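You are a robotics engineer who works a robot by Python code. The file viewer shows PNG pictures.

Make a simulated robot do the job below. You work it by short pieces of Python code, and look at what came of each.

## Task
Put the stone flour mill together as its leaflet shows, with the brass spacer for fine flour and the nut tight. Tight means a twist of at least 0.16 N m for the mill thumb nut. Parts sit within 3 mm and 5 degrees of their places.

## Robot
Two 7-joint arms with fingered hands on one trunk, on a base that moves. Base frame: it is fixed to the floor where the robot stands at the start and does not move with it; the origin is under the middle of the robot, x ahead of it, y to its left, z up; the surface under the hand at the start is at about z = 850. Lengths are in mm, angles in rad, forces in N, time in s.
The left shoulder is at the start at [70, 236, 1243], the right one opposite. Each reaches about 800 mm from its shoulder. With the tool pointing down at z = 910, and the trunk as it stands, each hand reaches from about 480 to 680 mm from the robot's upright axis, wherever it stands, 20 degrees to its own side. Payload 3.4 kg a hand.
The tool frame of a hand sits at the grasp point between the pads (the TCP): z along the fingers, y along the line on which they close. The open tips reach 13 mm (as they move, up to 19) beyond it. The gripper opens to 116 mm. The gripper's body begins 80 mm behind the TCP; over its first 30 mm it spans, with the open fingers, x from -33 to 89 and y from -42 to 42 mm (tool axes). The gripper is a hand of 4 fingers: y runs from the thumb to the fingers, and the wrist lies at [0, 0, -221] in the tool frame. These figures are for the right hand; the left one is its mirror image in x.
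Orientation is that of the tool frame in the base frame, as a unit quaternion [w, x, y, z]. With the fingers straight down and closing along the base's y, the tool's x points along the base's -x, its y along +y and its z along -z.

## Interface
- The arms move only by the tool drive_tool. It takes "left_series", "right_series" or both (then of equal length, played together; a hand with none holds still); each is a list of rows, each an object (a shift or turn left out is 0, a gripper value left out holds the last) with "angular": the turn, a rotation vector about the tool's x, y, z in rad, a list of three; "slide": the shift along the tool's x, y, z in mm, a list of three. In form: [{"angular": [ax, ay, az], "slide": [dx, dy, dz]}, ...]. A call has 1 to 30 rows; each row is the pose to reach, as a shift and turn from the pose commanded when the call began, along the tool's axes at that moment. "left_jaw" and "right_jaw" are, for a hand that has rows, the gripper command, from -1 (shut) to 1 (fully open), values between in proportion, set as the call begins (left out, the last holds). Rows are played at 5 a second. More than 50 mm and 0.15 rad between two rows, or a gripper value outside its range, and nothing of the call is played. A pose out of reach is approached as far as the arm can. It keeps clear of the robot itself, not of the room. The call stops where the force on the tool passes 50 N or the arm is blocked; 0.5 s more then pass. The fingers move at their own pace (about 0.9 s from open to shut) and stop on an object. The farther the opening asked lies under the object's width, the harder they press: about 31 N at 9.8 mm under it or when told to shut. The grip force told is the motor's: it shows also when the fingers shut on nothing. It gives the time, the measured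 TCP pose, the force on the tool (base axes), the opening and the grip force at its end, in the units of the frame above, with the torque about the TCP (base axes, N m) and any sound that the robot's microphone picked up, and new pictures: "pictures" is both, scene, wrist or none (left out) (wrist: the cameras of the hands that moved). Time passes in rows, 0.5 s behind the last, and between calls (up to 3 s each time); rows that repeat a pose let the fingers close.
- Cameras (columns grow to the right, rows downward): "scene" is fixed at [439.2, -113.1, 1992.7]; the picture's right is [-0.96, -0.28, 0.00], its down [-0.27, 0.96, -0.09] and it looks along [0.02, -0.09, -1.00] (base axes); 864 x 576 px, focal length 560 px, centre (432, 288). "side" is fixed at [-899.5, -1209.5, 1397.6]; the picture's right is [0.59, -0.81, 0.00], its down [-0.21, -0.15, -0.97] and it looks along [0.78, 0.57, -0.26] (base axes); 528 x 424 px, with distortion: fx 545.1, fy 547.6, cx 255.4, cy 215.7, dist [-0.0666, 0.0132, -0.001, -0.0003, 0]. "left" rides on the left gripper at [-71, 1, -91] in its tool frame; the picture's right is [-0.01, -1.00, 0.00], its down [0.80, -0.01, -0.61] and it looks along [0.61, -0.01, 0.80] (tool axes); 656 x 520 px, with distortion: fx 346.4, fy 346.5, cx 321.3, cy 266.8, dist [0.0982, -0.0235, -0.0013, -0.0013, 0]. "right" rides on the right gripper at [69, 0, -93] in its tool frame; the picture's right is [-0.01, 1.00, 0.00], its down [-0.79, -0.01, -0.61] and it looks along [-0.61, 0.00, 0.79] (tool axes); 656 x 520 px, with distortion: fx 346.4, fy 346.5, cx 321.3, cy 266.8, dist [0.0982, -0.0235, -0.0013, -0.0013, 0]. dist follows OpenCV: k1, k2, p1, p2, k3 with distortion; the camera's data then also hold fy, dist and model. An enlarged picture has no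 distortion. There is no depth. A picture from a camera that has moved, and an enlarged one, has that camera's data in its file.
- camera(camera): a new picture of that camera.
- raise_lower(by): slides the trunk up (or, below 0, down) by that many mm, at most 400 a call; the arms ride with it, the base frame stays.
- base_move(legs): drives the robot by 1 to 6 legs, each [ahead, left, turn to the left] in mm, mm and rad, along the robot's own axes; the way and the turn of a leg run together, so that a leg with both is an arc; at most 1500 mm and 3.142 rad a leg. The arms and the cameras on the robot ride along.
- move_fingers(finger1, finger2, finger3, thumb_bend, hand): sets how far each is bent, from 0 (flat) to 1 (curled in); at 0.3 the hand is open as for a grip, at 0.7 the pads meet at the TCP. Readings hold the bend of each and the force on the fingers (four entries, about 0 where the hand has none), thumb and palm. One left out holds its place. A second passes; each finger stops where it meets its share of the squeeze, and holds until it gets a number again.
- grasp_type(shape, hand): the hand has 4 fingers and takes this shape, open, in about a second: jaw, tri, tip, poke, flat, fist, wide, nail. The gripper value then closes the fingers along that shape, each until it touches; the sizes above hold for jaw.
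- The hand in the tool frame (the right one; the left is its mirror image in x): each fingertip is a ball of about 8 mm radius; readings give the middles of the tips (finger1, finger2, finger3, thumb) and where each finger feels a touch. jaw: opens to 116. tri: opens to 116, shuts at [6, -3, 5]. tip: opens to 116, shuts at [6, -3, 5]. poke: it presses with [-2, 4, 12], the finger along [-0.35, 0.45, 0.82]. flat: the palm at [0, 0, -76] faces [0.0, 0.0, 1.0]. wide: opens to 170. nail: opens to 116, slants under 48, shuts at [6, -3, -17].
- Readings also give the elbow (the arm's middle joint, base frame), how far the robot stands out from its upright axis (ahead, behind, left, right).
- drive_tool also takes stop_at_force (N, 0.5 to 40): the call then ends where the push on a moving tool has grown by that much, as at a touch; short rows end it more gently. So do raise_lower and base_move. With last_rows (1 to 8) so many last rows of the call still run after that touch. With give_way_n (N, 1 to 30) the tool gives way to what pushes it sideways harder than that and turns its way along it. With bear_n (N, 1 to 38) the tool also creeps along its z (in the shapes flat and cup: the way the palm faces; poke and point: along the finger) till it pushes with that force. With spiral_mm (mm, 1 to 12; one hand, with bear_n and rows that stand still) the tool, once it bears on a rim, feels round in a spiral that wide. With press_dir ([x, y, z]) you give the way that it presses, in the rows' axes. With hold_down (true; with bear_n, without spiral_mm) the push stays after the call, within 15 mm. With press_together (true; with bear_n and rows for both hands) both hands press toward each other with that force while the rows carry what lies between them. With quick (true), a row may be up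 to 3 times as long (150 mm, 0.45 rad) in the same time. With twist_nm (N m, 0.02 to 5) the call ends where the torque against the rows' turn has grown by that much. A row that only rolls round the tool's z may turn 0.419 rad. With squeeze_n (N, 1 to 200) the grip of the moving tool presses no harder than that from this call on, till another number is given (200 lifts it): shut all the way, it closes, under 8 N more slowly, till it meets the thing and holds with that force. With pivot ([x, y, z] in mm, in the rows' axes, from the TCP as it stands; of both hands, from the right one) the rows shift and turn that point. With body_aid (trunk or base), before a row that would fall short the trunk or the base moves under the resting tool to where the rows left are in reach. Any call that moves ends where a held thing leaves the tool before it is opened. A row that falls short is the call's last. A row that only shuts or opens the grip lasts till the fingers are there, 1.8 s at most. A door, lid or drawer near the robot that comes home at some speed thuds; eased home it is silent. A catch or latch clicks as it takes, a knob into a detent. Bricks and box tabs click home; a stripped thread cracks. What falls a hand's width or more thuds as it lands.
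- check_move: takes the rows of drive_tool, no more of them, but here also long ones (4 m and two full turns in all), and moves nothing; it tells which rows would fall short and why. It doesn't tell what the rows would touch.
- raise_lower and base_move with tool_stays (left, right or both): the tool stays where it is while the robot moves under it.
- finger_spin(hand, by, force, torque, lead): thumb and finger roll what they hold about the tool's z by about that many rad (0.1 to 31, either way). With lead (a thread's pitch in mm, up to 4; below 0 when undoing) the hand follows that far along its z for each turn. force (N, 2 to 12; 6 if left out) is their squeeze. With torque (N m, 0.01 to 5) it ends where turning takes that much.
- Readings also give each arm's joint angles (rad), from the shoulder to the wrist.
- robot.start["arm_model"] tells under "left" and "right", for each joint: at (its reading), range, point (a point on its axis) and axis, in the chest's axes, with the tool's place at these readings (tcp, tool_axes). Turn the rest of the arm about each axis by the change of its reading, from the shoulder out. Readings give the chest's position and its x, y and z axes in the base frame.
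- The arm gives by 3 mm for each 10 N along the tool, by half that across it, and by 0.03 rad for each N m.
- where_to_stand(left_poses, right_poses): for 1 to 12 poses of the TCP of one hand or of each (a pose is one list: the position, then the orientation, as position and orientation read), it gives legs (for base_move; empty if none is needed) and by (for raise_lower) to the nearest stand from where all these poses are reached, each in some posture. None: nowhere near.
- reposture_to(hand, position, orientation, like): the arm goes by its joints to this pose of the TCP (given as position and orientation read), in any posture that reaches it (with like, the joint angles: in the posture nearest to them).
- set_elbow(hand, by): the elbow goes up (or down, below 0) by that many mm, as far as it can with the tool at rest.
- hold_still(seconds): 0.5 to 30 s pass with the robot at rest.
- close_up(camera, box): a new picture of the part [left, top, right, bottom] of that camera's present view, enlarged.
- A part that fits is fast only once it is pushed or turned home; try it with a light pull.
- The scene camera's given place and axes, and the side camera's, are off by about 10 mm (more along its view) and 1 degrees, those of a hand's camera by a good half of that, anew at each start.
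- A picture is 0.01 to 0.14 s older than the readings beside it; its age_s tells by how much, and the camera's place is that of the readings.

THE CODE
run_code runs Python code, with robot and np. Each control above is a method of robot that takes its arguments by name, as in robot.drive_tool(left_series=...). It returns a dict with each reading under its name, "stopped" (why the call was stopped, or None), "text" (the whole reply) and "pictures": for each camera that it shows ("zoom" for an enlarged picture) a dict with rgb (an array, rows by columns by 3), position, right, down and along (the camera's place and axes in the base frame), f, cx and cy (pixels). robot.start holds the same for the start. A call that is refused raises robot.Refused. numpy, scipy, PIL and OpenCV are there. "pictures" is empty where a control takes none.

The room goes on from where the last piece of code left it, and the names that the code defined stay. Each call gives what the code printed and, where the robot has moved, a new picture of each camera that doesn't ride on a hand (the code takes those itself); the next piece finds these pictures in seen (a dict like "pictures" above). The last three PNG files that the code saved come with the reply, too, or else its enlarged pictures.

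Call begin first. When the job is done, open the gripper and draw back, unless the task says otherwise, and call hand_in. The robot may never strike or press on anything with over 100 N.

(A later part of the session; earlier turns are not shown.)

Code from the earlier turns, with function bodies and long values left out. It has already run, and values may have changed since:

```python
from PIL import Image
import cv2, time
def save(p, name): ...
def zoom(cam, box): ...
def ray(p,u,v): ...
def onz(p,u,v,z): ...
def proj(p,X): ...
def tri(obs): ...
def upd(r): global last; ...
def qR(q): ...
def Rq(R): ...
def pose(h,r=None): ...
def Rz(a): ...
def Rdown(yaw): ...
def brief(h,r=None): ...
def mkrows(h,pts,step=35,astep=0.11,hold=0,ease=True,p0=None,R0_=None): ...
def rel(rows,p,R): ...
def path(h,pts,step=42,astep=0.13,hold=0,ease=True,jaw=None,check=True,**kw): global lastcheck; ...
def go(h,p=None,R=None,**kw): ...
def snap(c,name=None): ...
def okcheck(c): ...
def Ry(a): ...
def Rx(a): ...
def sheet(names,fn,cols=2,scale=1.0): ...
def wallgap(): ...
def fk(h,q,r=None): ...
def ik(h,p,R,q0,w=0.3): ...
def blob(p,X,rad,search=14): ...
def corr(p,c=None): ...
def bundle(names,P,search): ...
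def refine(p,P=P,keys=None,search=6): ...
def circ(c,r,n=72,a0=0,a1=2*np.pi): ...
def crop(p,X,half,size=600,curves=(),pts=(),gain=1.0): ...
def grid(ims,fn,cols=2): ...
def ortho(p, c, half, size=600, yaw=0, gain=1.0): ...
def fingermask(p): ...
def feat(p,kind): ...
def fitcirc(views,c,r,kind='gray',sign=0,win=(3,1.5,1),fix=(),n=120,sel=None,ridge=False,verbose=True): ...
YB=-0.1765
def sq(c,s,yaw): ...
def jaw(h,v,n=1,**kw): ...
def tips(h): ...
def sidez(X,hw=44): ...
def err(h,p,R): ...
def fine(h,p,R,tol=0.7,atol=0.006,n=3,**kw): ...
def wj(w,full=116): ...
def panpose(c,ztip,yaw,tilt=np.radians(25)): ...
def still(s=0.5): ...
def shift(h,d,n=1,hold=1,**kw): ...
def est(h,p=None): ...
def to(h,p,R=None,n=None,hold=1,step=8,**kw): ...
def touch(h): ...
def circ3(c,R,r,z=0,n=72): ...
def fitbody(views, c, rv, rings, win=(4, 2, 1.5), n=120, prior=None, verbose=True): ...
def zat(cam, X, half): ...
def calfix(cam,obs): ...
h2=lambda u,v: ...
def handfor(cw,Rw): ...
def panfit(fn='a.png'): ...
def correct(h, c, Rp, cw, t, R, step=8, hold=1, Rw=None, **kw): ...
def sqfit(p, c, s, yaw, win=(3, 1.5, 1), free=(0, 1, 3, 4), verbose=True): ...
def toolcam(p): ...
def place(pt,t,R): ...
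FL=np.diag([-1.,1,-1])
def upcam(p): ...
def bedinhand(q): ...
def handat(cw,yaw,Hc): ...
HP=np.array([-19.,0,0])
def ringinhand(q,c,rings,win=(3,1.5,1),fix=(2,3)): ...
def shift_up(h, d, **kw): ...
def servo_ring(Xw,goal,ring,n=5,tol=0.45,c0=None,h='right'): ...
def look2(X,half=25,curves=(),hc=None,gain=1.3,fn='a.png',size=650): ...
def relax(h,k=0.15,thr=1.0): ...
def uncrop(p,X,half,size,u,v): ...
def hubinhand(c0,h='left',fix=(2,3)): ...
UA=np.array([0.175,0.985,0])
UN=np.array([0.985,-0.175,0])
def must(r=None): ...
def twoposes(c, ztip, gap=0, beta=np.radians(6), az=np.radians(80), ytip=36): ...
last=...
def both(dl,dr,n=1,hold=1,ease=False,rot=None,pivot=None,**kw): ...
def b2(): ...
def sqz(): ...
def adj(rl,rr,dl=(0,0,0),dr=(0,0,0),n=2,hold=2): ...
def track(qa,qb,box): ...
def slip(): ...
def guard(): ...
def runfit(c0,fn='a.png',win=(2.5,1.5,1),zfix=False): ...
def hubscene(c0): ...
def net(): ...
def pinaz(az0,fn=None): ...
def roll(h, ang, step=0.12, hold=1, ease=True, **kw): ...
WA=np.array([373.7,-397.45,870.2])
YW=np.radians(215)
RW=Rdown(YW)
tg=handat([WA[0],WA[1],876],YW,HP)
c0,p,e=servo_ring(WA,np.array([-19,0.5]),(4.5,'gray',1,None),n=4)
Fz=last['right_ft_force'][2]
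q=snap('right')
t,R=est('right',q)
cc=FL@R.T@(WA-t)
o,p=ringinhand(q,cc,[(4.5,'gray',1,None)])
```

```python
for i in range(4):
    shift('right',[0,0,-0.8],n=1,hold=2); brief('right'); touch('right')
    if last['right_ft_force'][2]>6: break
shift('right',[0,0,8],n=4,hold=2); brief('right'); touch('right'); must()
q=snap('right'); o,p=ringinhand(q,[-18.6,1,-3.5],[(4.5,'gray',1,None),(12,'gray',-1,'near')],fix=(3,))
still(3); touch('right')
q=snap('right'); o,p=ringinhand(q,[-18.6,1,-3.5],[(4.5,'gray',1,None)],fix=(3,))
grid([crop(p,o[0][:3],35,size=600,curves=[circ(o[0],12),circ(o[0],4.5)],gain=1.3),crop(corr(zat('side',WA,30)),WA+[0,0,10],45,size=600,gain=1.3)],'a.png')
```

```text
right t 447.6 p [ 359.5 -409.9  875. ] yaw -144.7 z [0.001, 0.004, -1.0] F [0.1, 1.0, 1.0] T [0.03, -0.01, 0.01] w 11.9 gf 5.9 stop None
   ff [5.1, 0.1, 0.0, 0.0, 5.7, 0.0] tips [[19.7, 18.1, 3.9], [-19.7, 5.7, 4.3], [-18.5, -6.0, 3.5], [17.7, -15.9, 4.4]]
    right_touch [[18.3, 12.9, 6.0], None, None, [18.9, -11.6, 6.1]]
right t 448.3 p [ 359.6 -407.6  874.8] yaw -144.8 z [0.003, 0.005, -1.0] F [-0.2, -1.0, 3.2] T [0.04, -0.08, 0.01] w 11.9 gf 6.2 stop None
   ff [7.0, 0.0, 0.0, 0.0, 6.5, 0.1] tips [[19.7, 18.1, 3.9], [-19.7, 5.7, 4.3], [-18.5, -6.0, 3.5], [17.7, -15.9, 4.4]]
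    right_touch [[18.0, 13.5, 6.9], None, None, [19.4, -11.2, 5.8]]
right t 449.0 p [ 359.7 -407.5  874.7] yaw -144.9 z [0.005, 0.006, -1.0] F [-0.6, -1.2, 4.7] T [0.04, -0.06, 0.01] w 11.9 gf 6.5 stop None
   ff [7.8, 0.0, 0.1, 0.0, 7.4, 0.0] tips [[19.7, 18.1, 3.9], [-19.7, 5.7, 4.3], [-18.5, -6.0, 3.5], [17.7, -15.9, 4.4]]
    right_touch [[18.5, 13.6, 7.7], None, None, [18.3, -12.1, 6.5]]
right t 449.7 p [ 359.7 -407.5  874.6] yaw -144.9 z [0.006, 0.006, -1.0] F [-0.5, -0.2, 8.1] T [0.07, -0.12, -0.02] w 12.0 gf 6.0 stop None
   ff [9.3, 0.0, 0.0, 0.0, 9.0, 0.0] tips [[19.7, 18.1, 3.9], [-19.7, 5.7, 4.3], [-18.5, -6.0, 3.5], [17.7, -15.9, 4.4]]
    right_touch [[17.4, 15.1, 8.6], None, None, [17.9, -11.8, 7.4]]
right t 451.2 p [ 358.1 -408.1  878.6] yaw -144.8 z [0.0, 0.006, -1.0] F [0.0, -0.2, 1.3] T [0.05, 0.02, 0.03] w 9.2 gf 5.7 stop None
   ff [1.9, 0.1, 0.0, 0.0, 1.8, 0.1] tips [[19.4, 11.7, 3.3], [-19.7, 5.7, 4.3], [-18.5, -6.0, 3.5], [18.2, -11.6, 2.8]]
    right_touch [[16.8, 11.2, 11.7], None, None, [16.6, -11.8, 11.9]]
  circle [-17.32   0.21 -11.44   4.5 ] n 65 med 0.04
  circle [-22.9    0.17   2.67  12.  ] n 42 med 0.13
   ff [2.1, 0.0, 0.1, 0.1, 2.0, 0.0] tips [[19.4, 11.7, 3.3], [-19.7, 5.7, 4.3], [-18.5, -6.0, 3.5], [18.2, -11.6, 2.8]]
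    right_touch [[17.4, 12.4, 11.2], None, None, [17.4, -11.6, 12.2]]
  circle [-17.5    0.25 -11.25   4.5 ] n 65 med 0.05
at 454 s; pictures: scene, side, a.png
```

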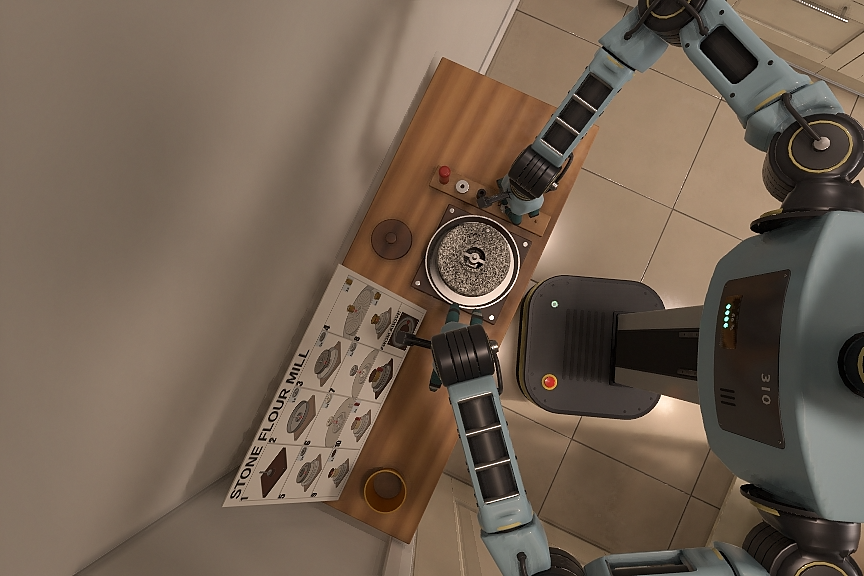

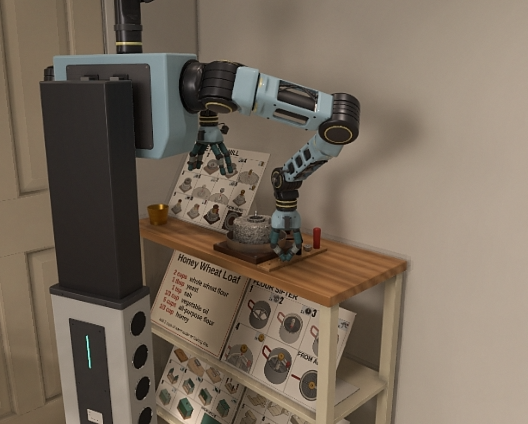

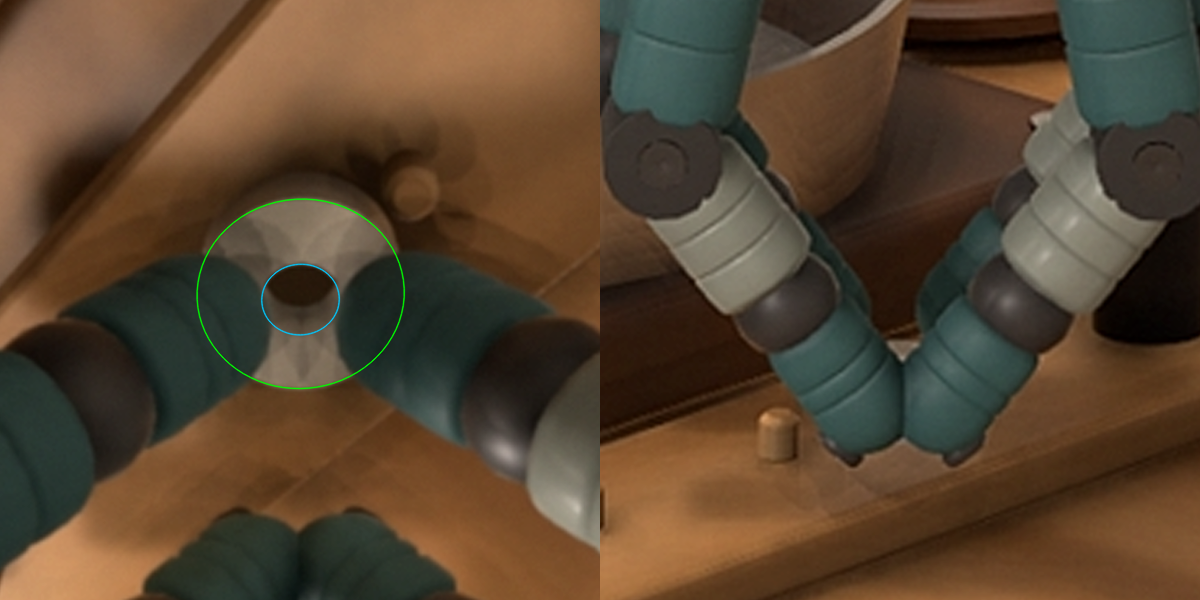

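```python
jaw('right',wj(31),3); shift('right',[0,0,4],n=1,hold=1)
RW2=RW@Ry(np.radians(-3.5)); print((RW2@[19,0,0])[2],(RW2@[-19,0,0])[2])
t,R=est('right'); tipc=t+R@[19,0,5]
to('right',tipc-RW2@[19,0,5],RW2); brief('right')
def washpos():
    q=snap('right'); t,R=est('right',q); p=place(toolcam(q),t,R)
    o=fitcirc([p],WA-[0,0,1.3],4.5,'gray',1,win=(3,1.5,1),fix=(2,3),verbose=False); return o[:3],t,R,p
for i in range(3):
    w,t,R,p=washpos(); e=(w-(t+R@[18.6,0.5,5]))*[1,1,0]; print(w,t,e)
    if np.linalg.norm(e)<0.5: break
    shift('right',e*0.85,n=1,hold=1)
shift('right',[0,0,-(t[2]-876.5)],n=4,hold=2,stop_at_force=2.5); brief('right')
for i in range(8):
    shift('right',[0,0,-0.7],n=1,hold=2); brief('right')
    if last['right_ft_force'][2]>2.5: break
touch('right')
w,t,R,p=washpos(); e=(w-(t+R@[18.6,0.5,5]))*[1,1,0]; print(w,t,e)
```

```text
-1.1599222511622806 1.1599222511622806
right t 457.1 p [ 358.2 -406.8  885.2] yaw -144.9 z [-0.054, -0.036, -0.998] F [0.1, -0.4, -0.5] T [0.03, 0.01, -0.02] w 30.9 gf 0.0 stop None
[ 372.04 -397.07  868.9 ] [ 358.06 -406.47  885.39] [-1.23 -0.68 -0.  ]
[ 372.39 -396.62  868.9 ] [ 357.87 -407.27  884.99] [-0.69  0.58 -0.  ]
[ 372.4 -396.6  868.9] [ 357.77 -407.48  884.96] [-0.58  0.81 -0.  ]
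right t 460.1 p [ 356.2 -408.4  875.9] yaw -144.9 z [-0.054, -0.036, -0.998] F [-0.4, -0.6, 0.0] T [-0.02, -0.02, -0.01] w 30.9 gf 0.2 stop None
right t 460.9 p [ 356.5 -407.2  875.8] yaw -144.9 z [-0.054, -0.036, -0.998] F [0.3, -0.4, 1.6] T [0.01, -0.01, 0.0] w 31.1 gf 0.1 stop None
right t 461.6 p [ 356.6 -407.3  875.7] yaw -144.9 z [-0.054, -0.036, -0.998] F [0.6, 0.0, 0.6] T [0.02, -0.03, -0.01] w 31.5 gf 0.1 stop None
right t 462.4 p [ 357.5 -407.6  874.9] yaw -144.8 z [-0.052, -0.033, -0.998] F [-0.7, -0.9, 4.8] T [0.08, -0.08, -0.02] w 32.3 gf 0.1 stop None
   ff [2.1, 0.1, 0.0, 0.0, 2.6, 0.0] tips [[19.3, 23.6, 4.5], [-18.7, 23.7, 5.1], [-19.2, -23.9, 5.0], [18.5, -24.3, 4.5]]
    right_touch [[22.8, 26.7, 12.5], None, None, [22.4, -25.7, 14.6]]
[ 372.55 -397.78  868.9 ] [ 356.92 -407.35  875.49] [ 0.42 -0.52 -0.  ]
at 462 s; pictures: scene, side
```

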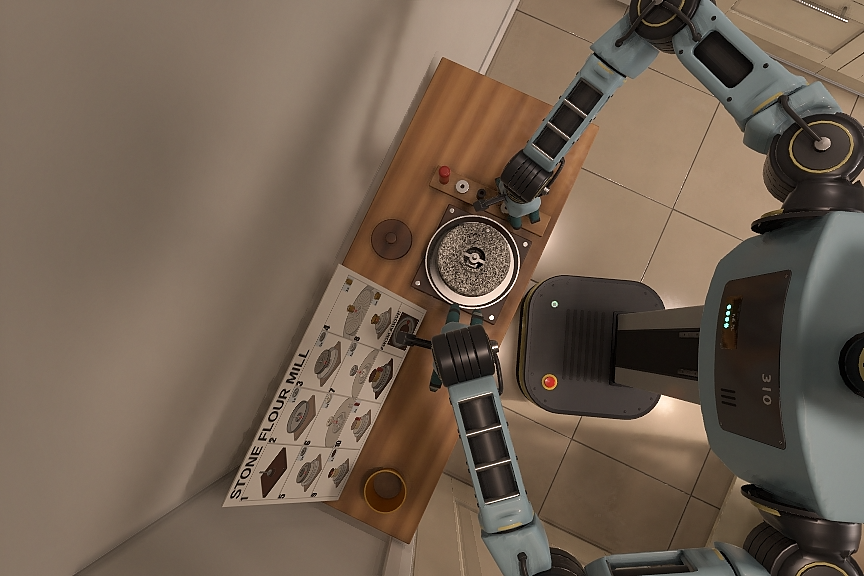

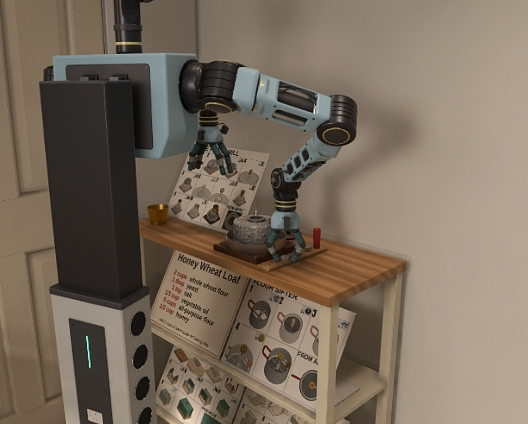

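```python
r=upd(robot.drive_tool(right_series=[{'slide':[0,0,0]}]*8,right_jaw=-1,squeeze_n=5,bear_n=3)); brief('right'); touch('right')
for i in range(2): still(0.5); brief('right'); touch('right')
q=snap('right'); o,p=ringinhand(q,[-18.6,0.5,-5],[(4.5,'gray',1,None)],fix=(3,))
grid([crop(p,o[0][:3],35,size=600,curves=[circ(o[0],12),circ(o[0],4.5)],gain=1.3),crop(corr(zat('side',WA,30)),WA+[0,0,10],45,size=600,gain=1.3)],'a.png')
```

```text
right t 464.3 p [ 356.3 -407.8  874.8] yaw -144.8 z [-0.052, -0.033, -0.998] F [-0.5, -0.1, 1.8] T [0.05, -0.07, 0.0] w 11.9 gf 5.1 stop None
   ff [6.0, 0.1, 0.0, 0.1, 4.7, 0.0] tips [[18.9, 18.5, 5.6], [-18.4, 5.4, 3.7], [-18.8, -6.0, 4.6], [18.0, -16.1, 4.3]]
    right_touch [[20.7, 14.4, 8.2], None, None, [18.8, -9.5, 6.0]]
right t 464.8 p [ 356.3 -407.7  874.8] yaw -144.8 z [-0.052, -0.033, -0.998] F [0.1, -0.1, 3.2] T [0.01, -0.07, -0.01] w 11.6 gf 4.8 stop None
   ff [6.0, 0.0, 0.1, 0.1, 4.7, 0.0] tips [[18.9, 18.5, 5.6], [-18.4, 5.4, 3.7], [-18.8, -6.0, 4.6], [18.0, -16.1, 4.3]]
    right_touch [[19.5, 15.0, 7.8], None, None, [18.9, -10.6, 5.6]]
right t 465.3 p [ 356.3 -407.8  874.8] yaw -144.8 z [-0.052, -0.033, -0.998] F [0.3, 0.4, 1.7] T [0.02, -0.06, -0.05] w 11.6 gf 4.6 stop None
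   ff [6.0, 0.0, 0.0, 0.1, 4.7, 0.0] tips [[18.9, 18.5, 5.6], [-18.4, 5.4, 3.7], [-18.8, -6.0, 4.6], [18.0, -16.1, 4.3]]
    right_touch [[19.1, 14.6, 8.0], None, None, [19.6, -10.9, 6.1]]
  circle [-17.69   1.94  -7.63   4.5 ] n 120 med 0.06
at 465 s; pictures: scene, side, a.png
```

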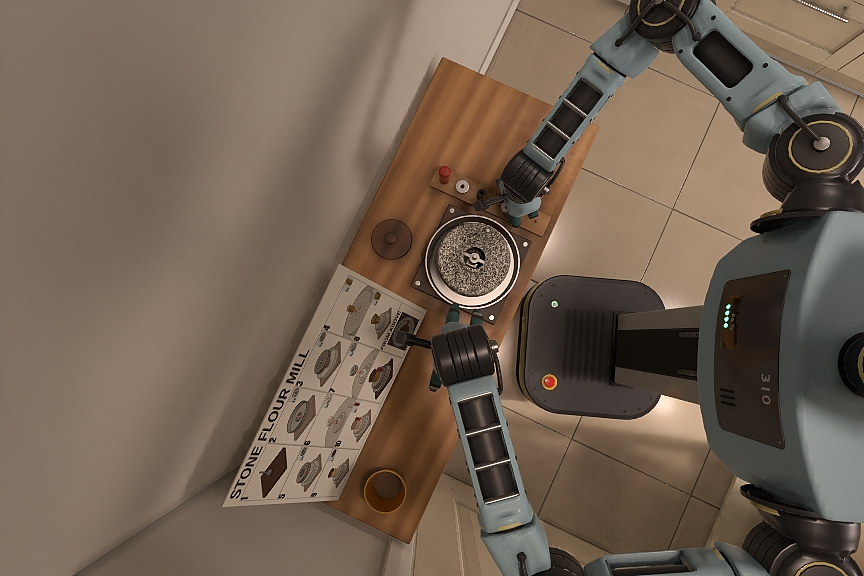

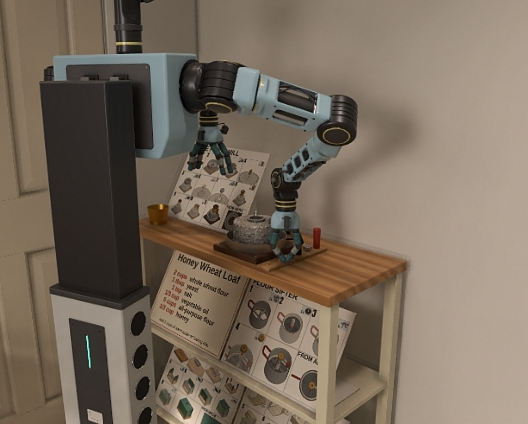

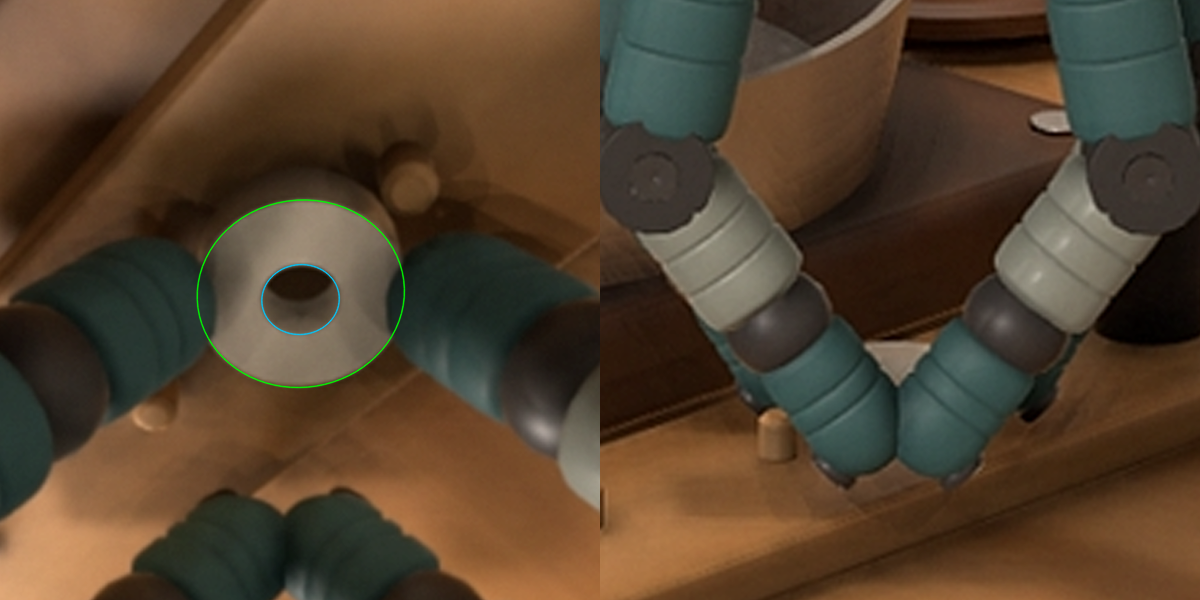

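```python
shift('right',[0,0,8],n=1,hold=3); brief('right'); touch('right')
still(2); touch('right')
q=snap('right'); o,p=ringinhand(q,[-18,1.5,-7],[(4.5,'gray',1,None)],fix=(3,))
grid([crop(p,o[0][:3],35,size=600,curves=[circ(o[0],12),circ(o[0],4.5)],gain=1.3),crop(corr(zat('side',WA,30)),WA+[0,0,10],45,size=600,gain=1.3)],'a.png')
```

```text
right t 466.2 p [ 356.4 -409.1  883.5] yaw -144.8 z [-0.056, -0.035, -0.998] F [0.4, 0.2, -0.4] T [0.01, -0.04, -0.02] w 11.8 gf 4.8 stop None
   ff [4.4, 0.1, 0.0, 0.0, 4.5, 0.1] tips [[18.9, 18.5, 5.6], [-18.4, 5.4, 3.7], [-18.8, -6.0, 4.6], [18.0, -16.1, 4.3]]
    right_touch [[18.8, 13.0, 7.2], None, None, [19.0, -10.3, 6.8]]
   ff [4.4, 0.1, 0.1, 0.0, 4.4, 0.0] tips [[18.9, 18.5, 5.6], [-18.4, 5.4, 3.7], [-18.8, -6.0, 4.6], [18.0, -16.1, 4.3]]
    right_touch [[18.5, 13.1, 7.1], None, None, [18.7, -9.5, 7.1]]
  circle [-17.11   1.78  -9.25   4.5 ] n 116 med 0.06
at 468 s; pictures: scene, side, a.png
```

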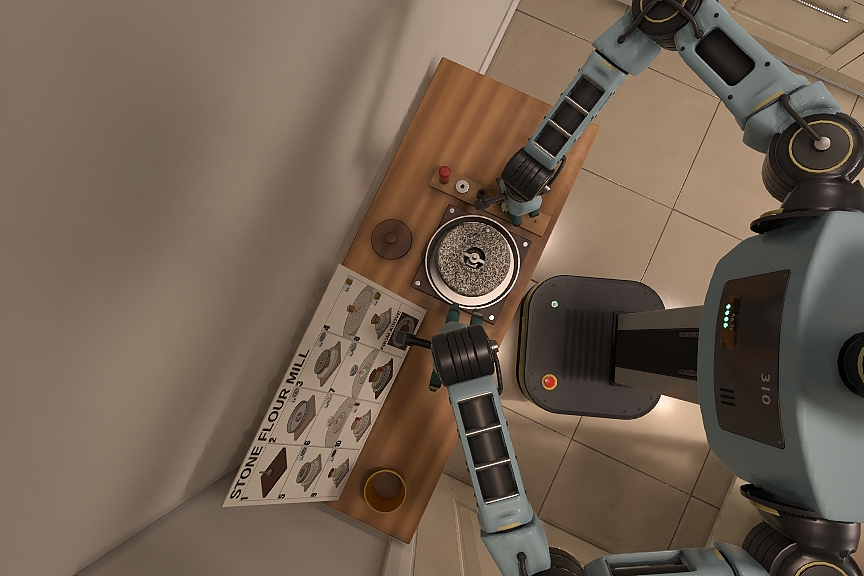

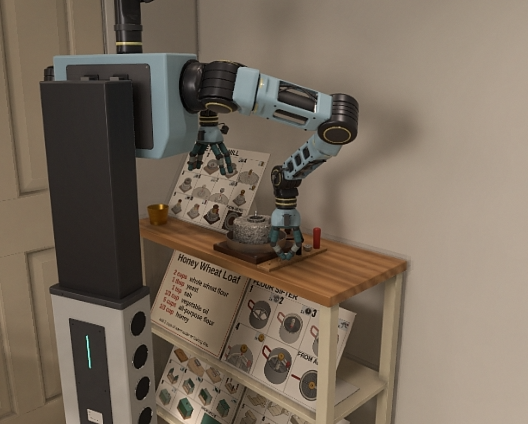

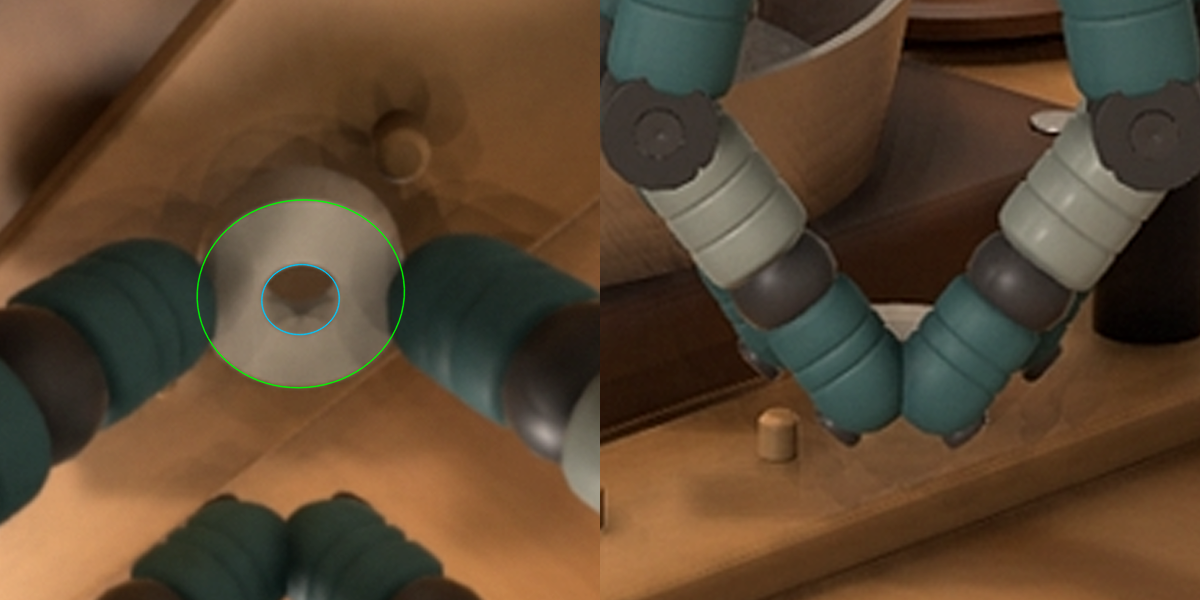

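```python
def wpos(c=[-18,1.7,-7.2]):
    q=snap('right'); p=upcam(q); o=fitcirc([p],c,4.5,'gray',1,win=(2,1,1),fix=(2,3),verbose=False); print('  washer',o[:3],'ff',last['right_finger forces'][0],last['right_finger forces'][4],'w',last['right_grip_width']); return o[:3]
shift('right',[0,0,3],n=1,hold=1); wpos()
for k in range(3):
    for d in (-UA*22,UA*22): shift('right',d,n=2,hold=0); must()
    still(2); wpos()
touch('right')
```

```text
washer [-18.19   1.74  -7.2 ] ff 4.6 4.5 w 11.8
  washer [-18.29   1.67  -7.2 ] ff 4.4 4.2 w 11.8
  washer [-18.39   1.58  -7.2 ] ff 4.3 4.2 w 11.8
Traceback (most recent call last):
  File "code81", line 6, in <module>
    for d in (-UA*22,UA*22): shift('right',d,n=2,hold=0); must()
                                                          ~~~~^^
  File "code56", line 4, in must
    if r['stopped']: raise RuntimeError('stopped: '+r['stopped'])
                     ^^^^^^^^^^^^^^^^^^^^^^^^^^^^^^^^^^^^^^^^^^^^
RuntimeError: stopped: stopped in row 2 (right hand): the held thing left the tool; the commanded pose is now the measured one
at 478 s; pictures: scene, side
```

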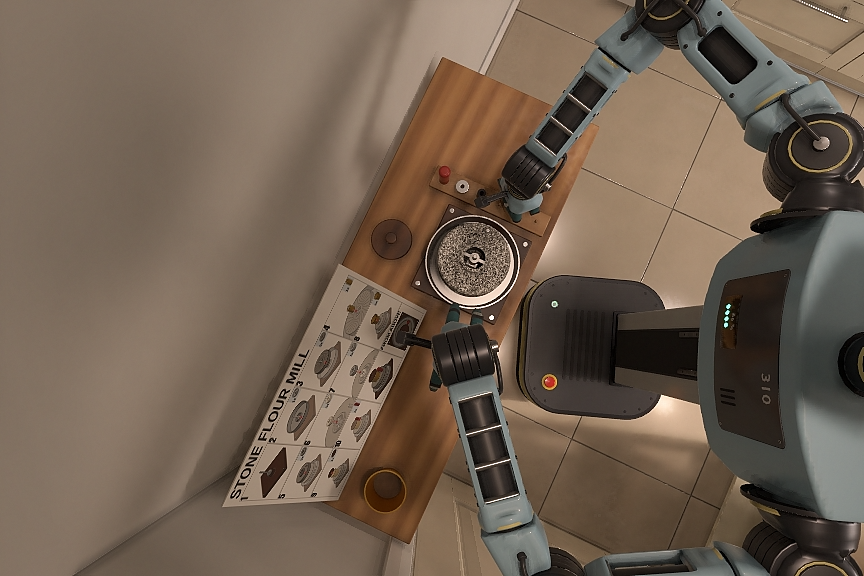

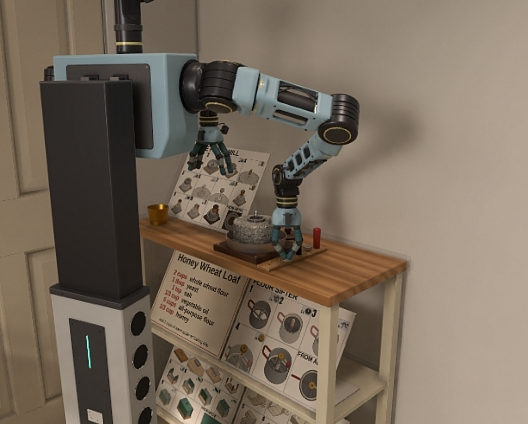

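```python
print(last['text'][:200]); brief('right'); touch('right')
p0=snap('right')
jaw('right',wj(40),2); shift('right',[0,0,50],n=5,hold=1,stop_at_force=4); brief('right')
p1=snap('right')
grid([p0['rgb'],p1['rgb']],'a.png'); save(zat('side',WA,40),'b.png')
```

```text
t: 478.2
left_position: [408.6, -91.8, 1089.1]
left_orientation: [0.004, -0.002, 1.0, 0.0]
left_ft_force: [-0.5, -0.4, 0.0]
left_torque: [0.03, 0.02, -0.01]
left_grip_width: 115.5
left_finger_force: 0
right t 478.2 p [ 355.9 -410.6  884.8] yaw -144.8 z [-0.054, -0.034, -0.998] F [0.5, -0.7, -0.7] T [0.0, -0.04, -0.02] w 0.1 gf 0.0 stop stopped in row 2 (right hand): the held thing left the tool; the commanded pose is now the measured one
   ff [0.1, 0.0, 0.0, 0.0, 0.0, 0.0] tips [[18.9, 11.7, 4.1], [-18.9, 6.4, 6.7], [-19.3, -6.8, 6.0], [18.3, -9.1, 4.8]]
right t 481.8 p [ 356.7 -411.5  934.9] yaw -144.8 z [-0.054, -0.034, -0.998] F [0.2, 0.0, -0.9] T [0.01, -0.04, -0.02] w 41.1 gf 0.0 stop None
at 482 s; pictures: scene, side, a.png, b.png
```

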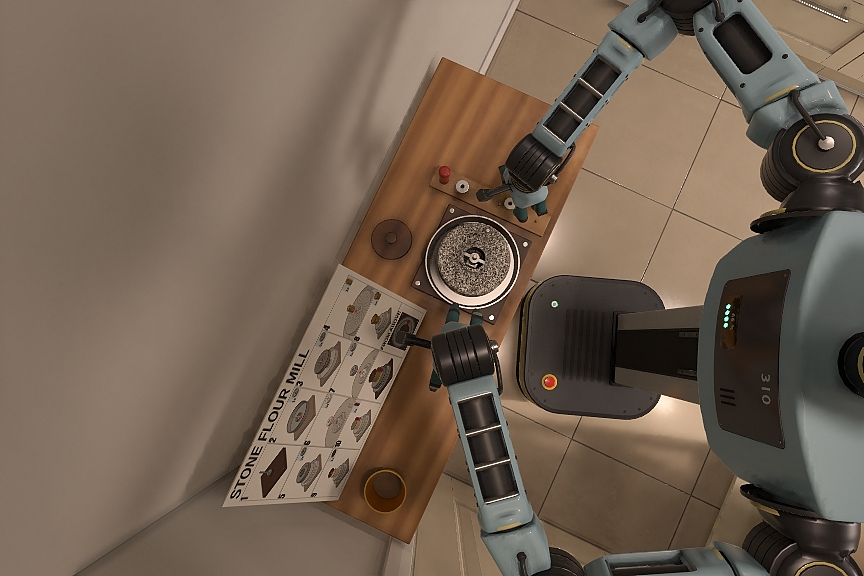

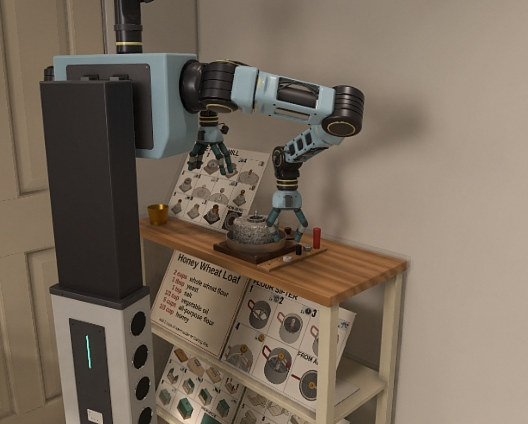

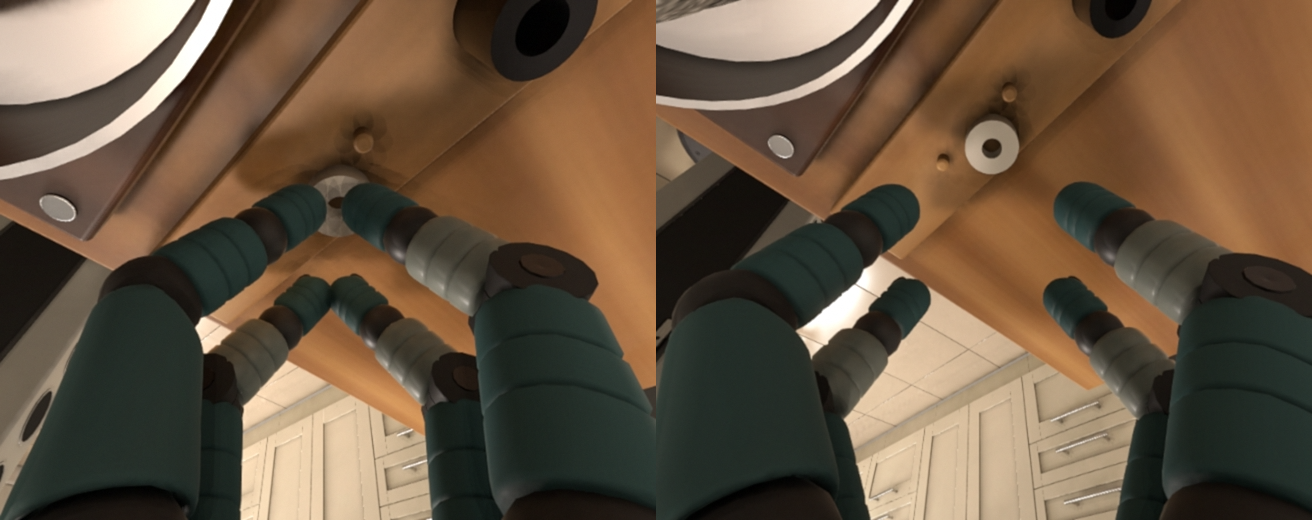

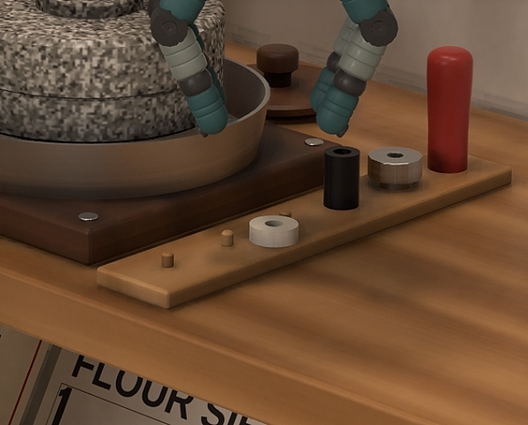

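```python
t,R=est('right',p1); pw=place(toolcam(p1),t,R)
w0=onz(pw,335.5,147,868.9); o=fitcirc([pw],w0,4.5,'gray',1,fix=(2,3)); W2=o[:3]
go('right',[340,-420,950],Rdown(np.radians(170)),hold=1); must()
q=snap('right'); t,R=est('right',q); pw2=place(toolcam(q),t,R); o=fitcirc([pw2],W2,4.5,'gray',1,fix=(2,3)); W2=(W2+o[:3])/2; print(W2)
im=ortho(pw2,[W2[0],W2[1],860.7],60,size=720,yaw=YB,gain=1.3); 
for k in range(-60,61,10): cv2.line(im,(360+6*k,0),(360+6*k,14),(0,255,0),1)
cv2.drawMarker(im,(360,360),(255,0,0),cv2.MARKER_CROSS,14,1); Image.fromarray(im).save('a.png')
```

```text
circle [ 367.76 -407.49  868.9     4.5 ] n 120 med 0.08
  circle [ 367.57 -407.83  868.9     4.5 ] n 120 med 0.07
[ 367.66 -407.66  868.9 ]
at 484 s; pictures: scene, side, a.png
```

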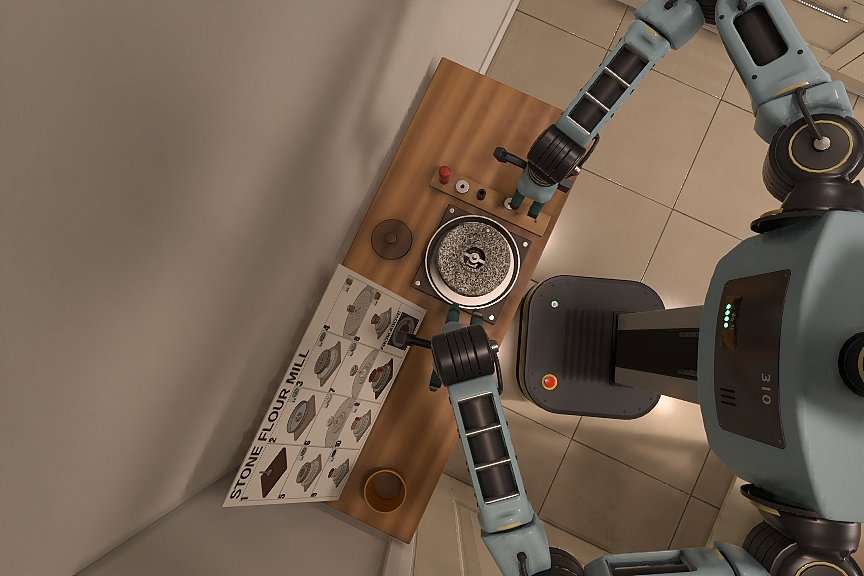

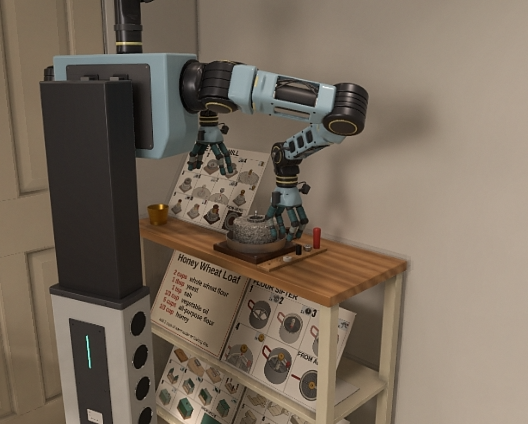

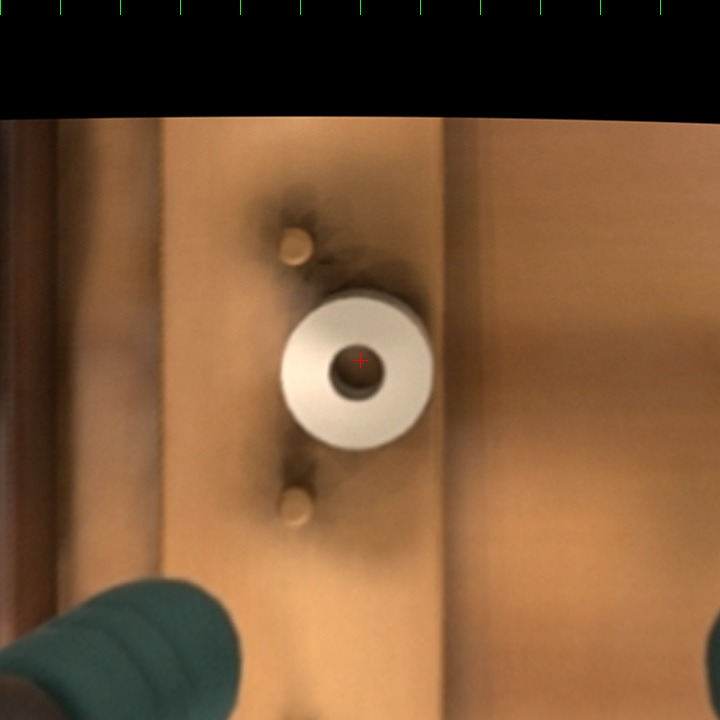

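```python
RT=Rdown(np.radians(170))@Ry(np.radians(-3.5))@Rx(np.radians(7.5)); MT=np.array([18.6,0.5,5])
def washpos(w0,z=868.9):
    q=snap('right'); t,R=est('right',q); p=place(toolcam(q),t,R)
    o=fitcirc([p],[w0[0],w0[1],z],4.5,'gray',1,win=(3,1.5,1),fix=(2,3),verbose=False); return o[:3],t,R,p
jaw('right',wj(36),2)
Mw=np.array([W2[0],W2[1],866.5])-UA*3.0
go('right',Mw-RT@MT+[0,0,22],RT,step=15,hold=1); must()
to('right',Mw-RT@MT+[0,0,12],RT,stop_at_force=3); must()
w,t,R,p=washpos(W2); e=(w-UA*3-(t+R@MT))*[1,1,0]; print(w,t+R@MT,e); shift('right',e*0.9,n=1,hold=1)
shift('right',[0,0,-9],n=4,hold=2,stop_at_force=2.5); must()
for i in range(8):
    shift('right',[0,0,-0.7],n=1,hold=2)
    if max(last['right_finger forces'])>0.5: break
brief('right'); touch('right'); shift('right',[0,0,1.0],n=1,hold=2); brief('right'); touch('right')
w,t,R,p=washpos(W2); print(w,t+R@MT,(w-(t+R@MT))@UA)
shift('right',-UA*10,n=8,hold=2,stop_at_force=3); brief('right'); touch('right')
w,t,R,p=washpos(W2-UA*7); print(w,(w-W2)@UA,(w-W2)@UN,t+R@MT,(w-(t+R@MT))@UA)
grid([crop(p,w,35,size=600,curves=[circ(w,12),circ(w,4.5)],gain=1.3),crop(corr(zat('side',w,30)),w+[0,0,10],45,size=600,gain=1.3)],'a.png')
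```

```text
[ 367.27 -408.31  868.9 ] [ 367.44 -412.35  879.14] [-0.7   1.09 -0.  ]
right t 494.3 p [ 350.6 -408.   871.3] yaw 169.2 z [-0.042, 0.134, -0.99] F [0.8, -0.8, 1.9] T [0.08, -0.08, -0.01] w 36.3 gf 0.0 stop None
   ff [0.0, 0.0, 0.0, 0.1, 2.4, 0.0] tips [[19.3, 25.7, 4.1], [-18.8, 27.7, 4.5], [-19.2, -25.8, 4.9], [18.4, -26.4, 5.8]]
    right_touch [None, None, None, [22.5, -28.7, 14.0]]
right t 495.0 p [ 350.5 -408.1  871.4] yaw 169.3 z [-0.046, 0.132, -0.99] F [0.9, -0.1, 0.9] T [0.01, 0.04, 0.03] w 39.1 gf 0.1 stop None
   ff [0.0, 0.0, 0.1, 0.0, 0.0, 0.1] tips [[19.3, 25.7, 4.1], [-18.8, 27.7, 4.5], [-19.2, -25.8, 4.9], [18.0, -26.3, 3.9]]
[ 367.17 -407.73  868.9 ] [ 366.7  -410.42  865.58] 2.733658104979335
right t 497.2 p [ 348.3 -418.   873.1] yaw 169.3 z [-0.046, 0.132, -0.99] F [0.7, 1.3, -0.3] T [0.01, 0.01, 0.01] w 39.0 gf 0.0 stop None
   ff [0.0, 0.0, 0.1, 0.0, 0.0, 0.1] tips [[19.3, 25.7, 4.1], [-18.8, 27.7, 4.5], [-19.2, -25.8, 4.9], [18.0, -26.3, 3.9]]
[ 366.73 -413.01  868.9 ] -5.430405634830542 0.019972840177395496 [ 365.52 -420.58  867.06] 7.671391287184668
at 497 s; pictures: scene, side, a.png
```

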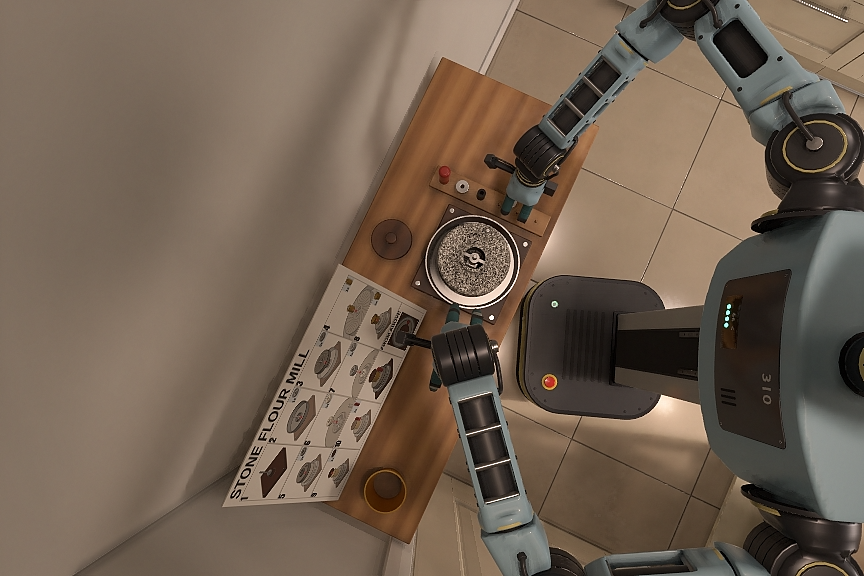

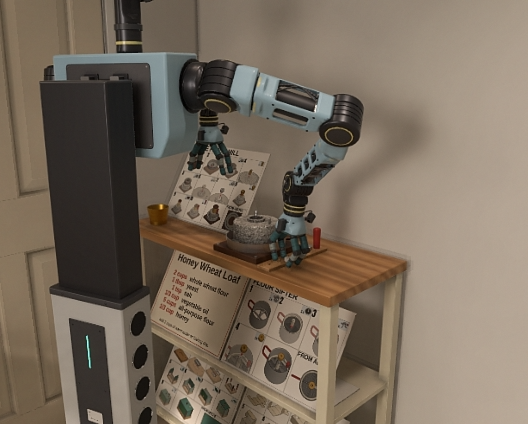

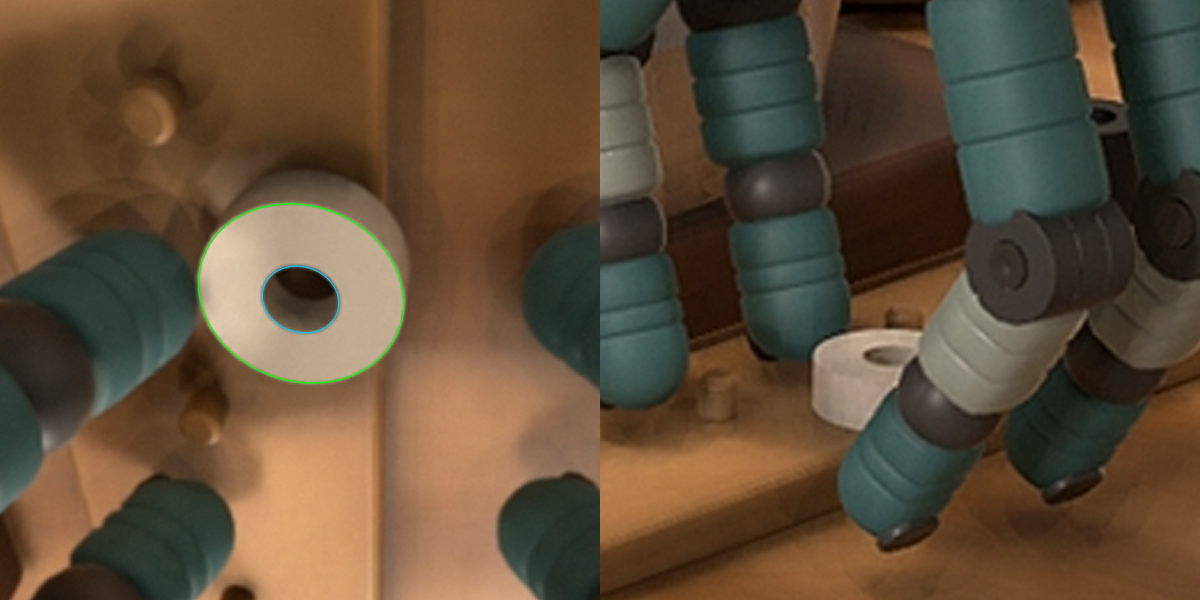

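```python
shift('right',-UA*2.6,n=3,hold=2,stop_at_force=3); must()
w,t,R,p=washpos(w-UA*2.6); print((w-W2)@UA)
shift('right',UA*7.5+[0,0,0.6],n=4,hold=1)
jaw('right',wj(30),3)
for i in range(3):
    w,t,R,p=washpos(w); e=(w-(t+R@MT))*[1,1,0]; print(w,t+R@MT,e)
    if np.linalg.norm(e)<0.6: break
    shift('right',e*0.85,n=1,hold=1)
for i in range(8):
    if max(last['right_finger forces'])>0.5: break
    shift('right',[0,0,-0.6],n=1,hold=2)
brief('right'); touch('right')
r=upd(robot.drive_tool(right_series=[{'slide':[0,0,0]}]*8,right_jaw=wj(12),squeeze_n=5,bear_n=2)); brief('right'); touch('right')
still(0.5); touch('right')
w,t,R,p=washpos(w)
grid([crop(p,w,35,size=600,curves=[circ(w,12),circ(w,4.5)],gain=1.3),crop(corr(zat('side',w,30)),w+[0,0,10],45,size=600,gain=1.3)],'a.png')
```

```text
-7.5952645859421715
[ 366.6  -414.77  868.9 ] [ 365.13 -415.34  866.48] [1.47 0.57 0.  ]
[ 366.73 -414.59  868.9 ] [ 366.32 -415.1   867.28] [0.41 0.51 0.  ]
[ 366.8  -414.23  868.9 ] [ 367.29 -413.45  866.99] [-0.49 -0.78  0.  ]
right t 505.8 p [ 348.5 -411.5  873. ] yaw 169.2 z [-0.037, 0.138, -0.99] F [0.3, 0.4, 4.8] T [0.12, -0.11, -0.03] w 30.1 gf 0.0 stop None
   ff [0.1, 0.0, 0.0, 0.0, 4.2, 0.1] tips [[17.9, 23.1, 5.0], [-18.9, 22.6, 5.1], [-19.3, -22.7, 5.6], [18.1, -22.8, 4.6]]
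    right_touch [None, None, None, [22.9, -24.7, 13.8]]
right t 507.9 p [ 350.7 -410.9  872.3] yaw 169.3 z [-0.041, 0.138, -0.99] F [-0.4, -0.2, 2.0] T [0.03, -0.04, 0.01] w 19.4 gf 5.2 stop None
   ff [4.8, 0.0, 0.0, 0.1, 6.4, 0.0] tips [[18.9, 18.6, 3.5], [-18.7, 10.9, 2.9], [-18.9, -10.3, 1.7], [19.4, -17.6, 3.8]]
    right_touch [[17.8, 12.6, 4.8], None, None, [20.4, -13.7, 7.1]]
   ff [4.7, 0.0, 0.0, 0.1, 6.5, 0.2] tips [[18.9, 18.6, 3.5], [-18.7, 10.9, 2.9], [-18.9, -10.3, 1.7], [19.4, -17.6, 3.8]]
    right_touch [[17.2, 11.5, 5.1], None, None, [20.0, -13.2, 6.8]]
at 508 s; pictures: scene, side, a.png
```

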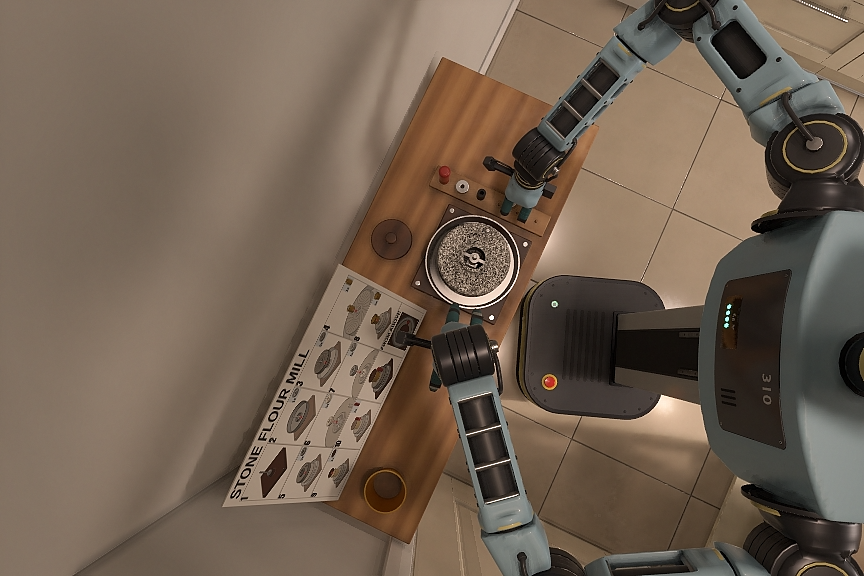

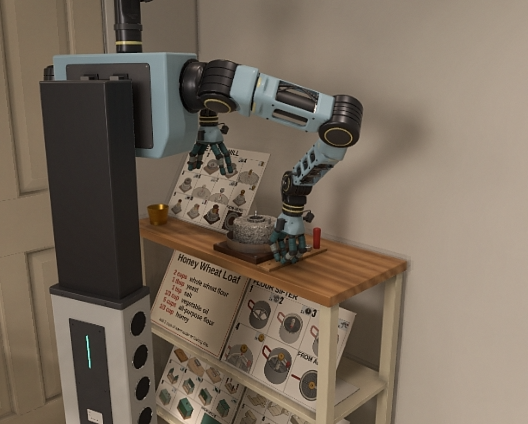

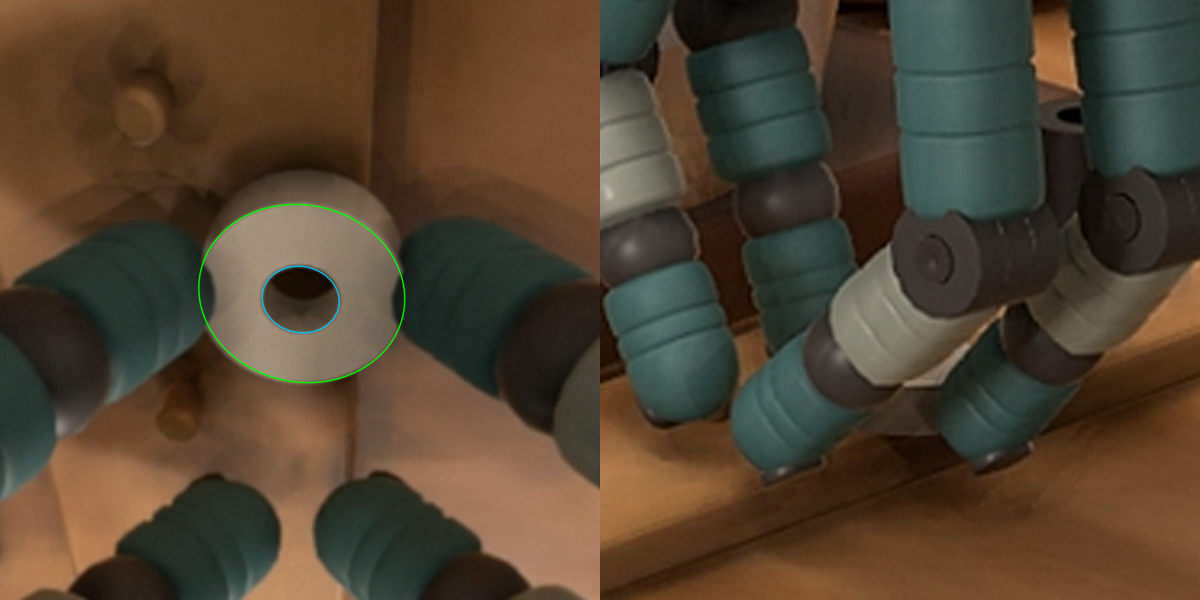

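```python
shift('right',[0,0,7.5],n=1,hold=0); must(); shift('right',UA*6,n=2,hold=2); must(); brief('right')
def avgtouch(n=6):
    A=[]
    for i in range(n):
        still(0.5); tc=last.get('right_touch'); 
        if tc and tc[0] and tc[3]: A.append([tc[0],tc[3]])
    print('  touch',np.mean(A,0).round(1).tolist() if A else None,'tips',last['right_fingertips'][0],last['right_fingertips'][3],'ff',last['right_finger forces'][0],last['right_finger forces'][4])
c_=wpos([-18.5,0.5,-4.5]); avgtouch(); wpos(c_)
q=snap('right'); p=upcam(q)
cb,Rb_=fitbody([p],c_,[0,0],[(4.5,0,'gray',1,False),(12,0,'gray',0,False)],win=(1.5,1,1))
grid([crop(p,cb,25,size=600,curves=[circ3(cb,Rb_,12),circ3(cb,Rb_,4.5),circ3(cb,Rb_,12,-8)],gain=1.3),crop(corr(zat('side',w,30)),w+[0,0,10],35,size=600,gain=1.3)],'a.png')
```

```text
right t 510.1 p [ 348.7 -406.3  879.5] yaw 169.2 z [-0.041, 0.136, -0.99] F [0.0, 0.3, -1.3] T [-0.01, 0.0, -0.04] w 18.7 gf 5.5 stop None
  washer [-17.2    0.07  -4.5 ] ff 4.5 4.5 w 18.7
  touch [[18.1, 12.0, 5.0], [18.9, -12.0, 3.9]] tips [18.9, 18.6, 3.5] [18.5, -18.1, 4.8] ff 4.4 4.5
  washer [-17.2    0.09  -4.5 ] ff 4.4 4.5 w 18.7
  body [-18.27   0.02  -2.54] tilt [4.24 3.35] n 202 med 0.01
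at 513 s; pictures: scene, side, a.png
```

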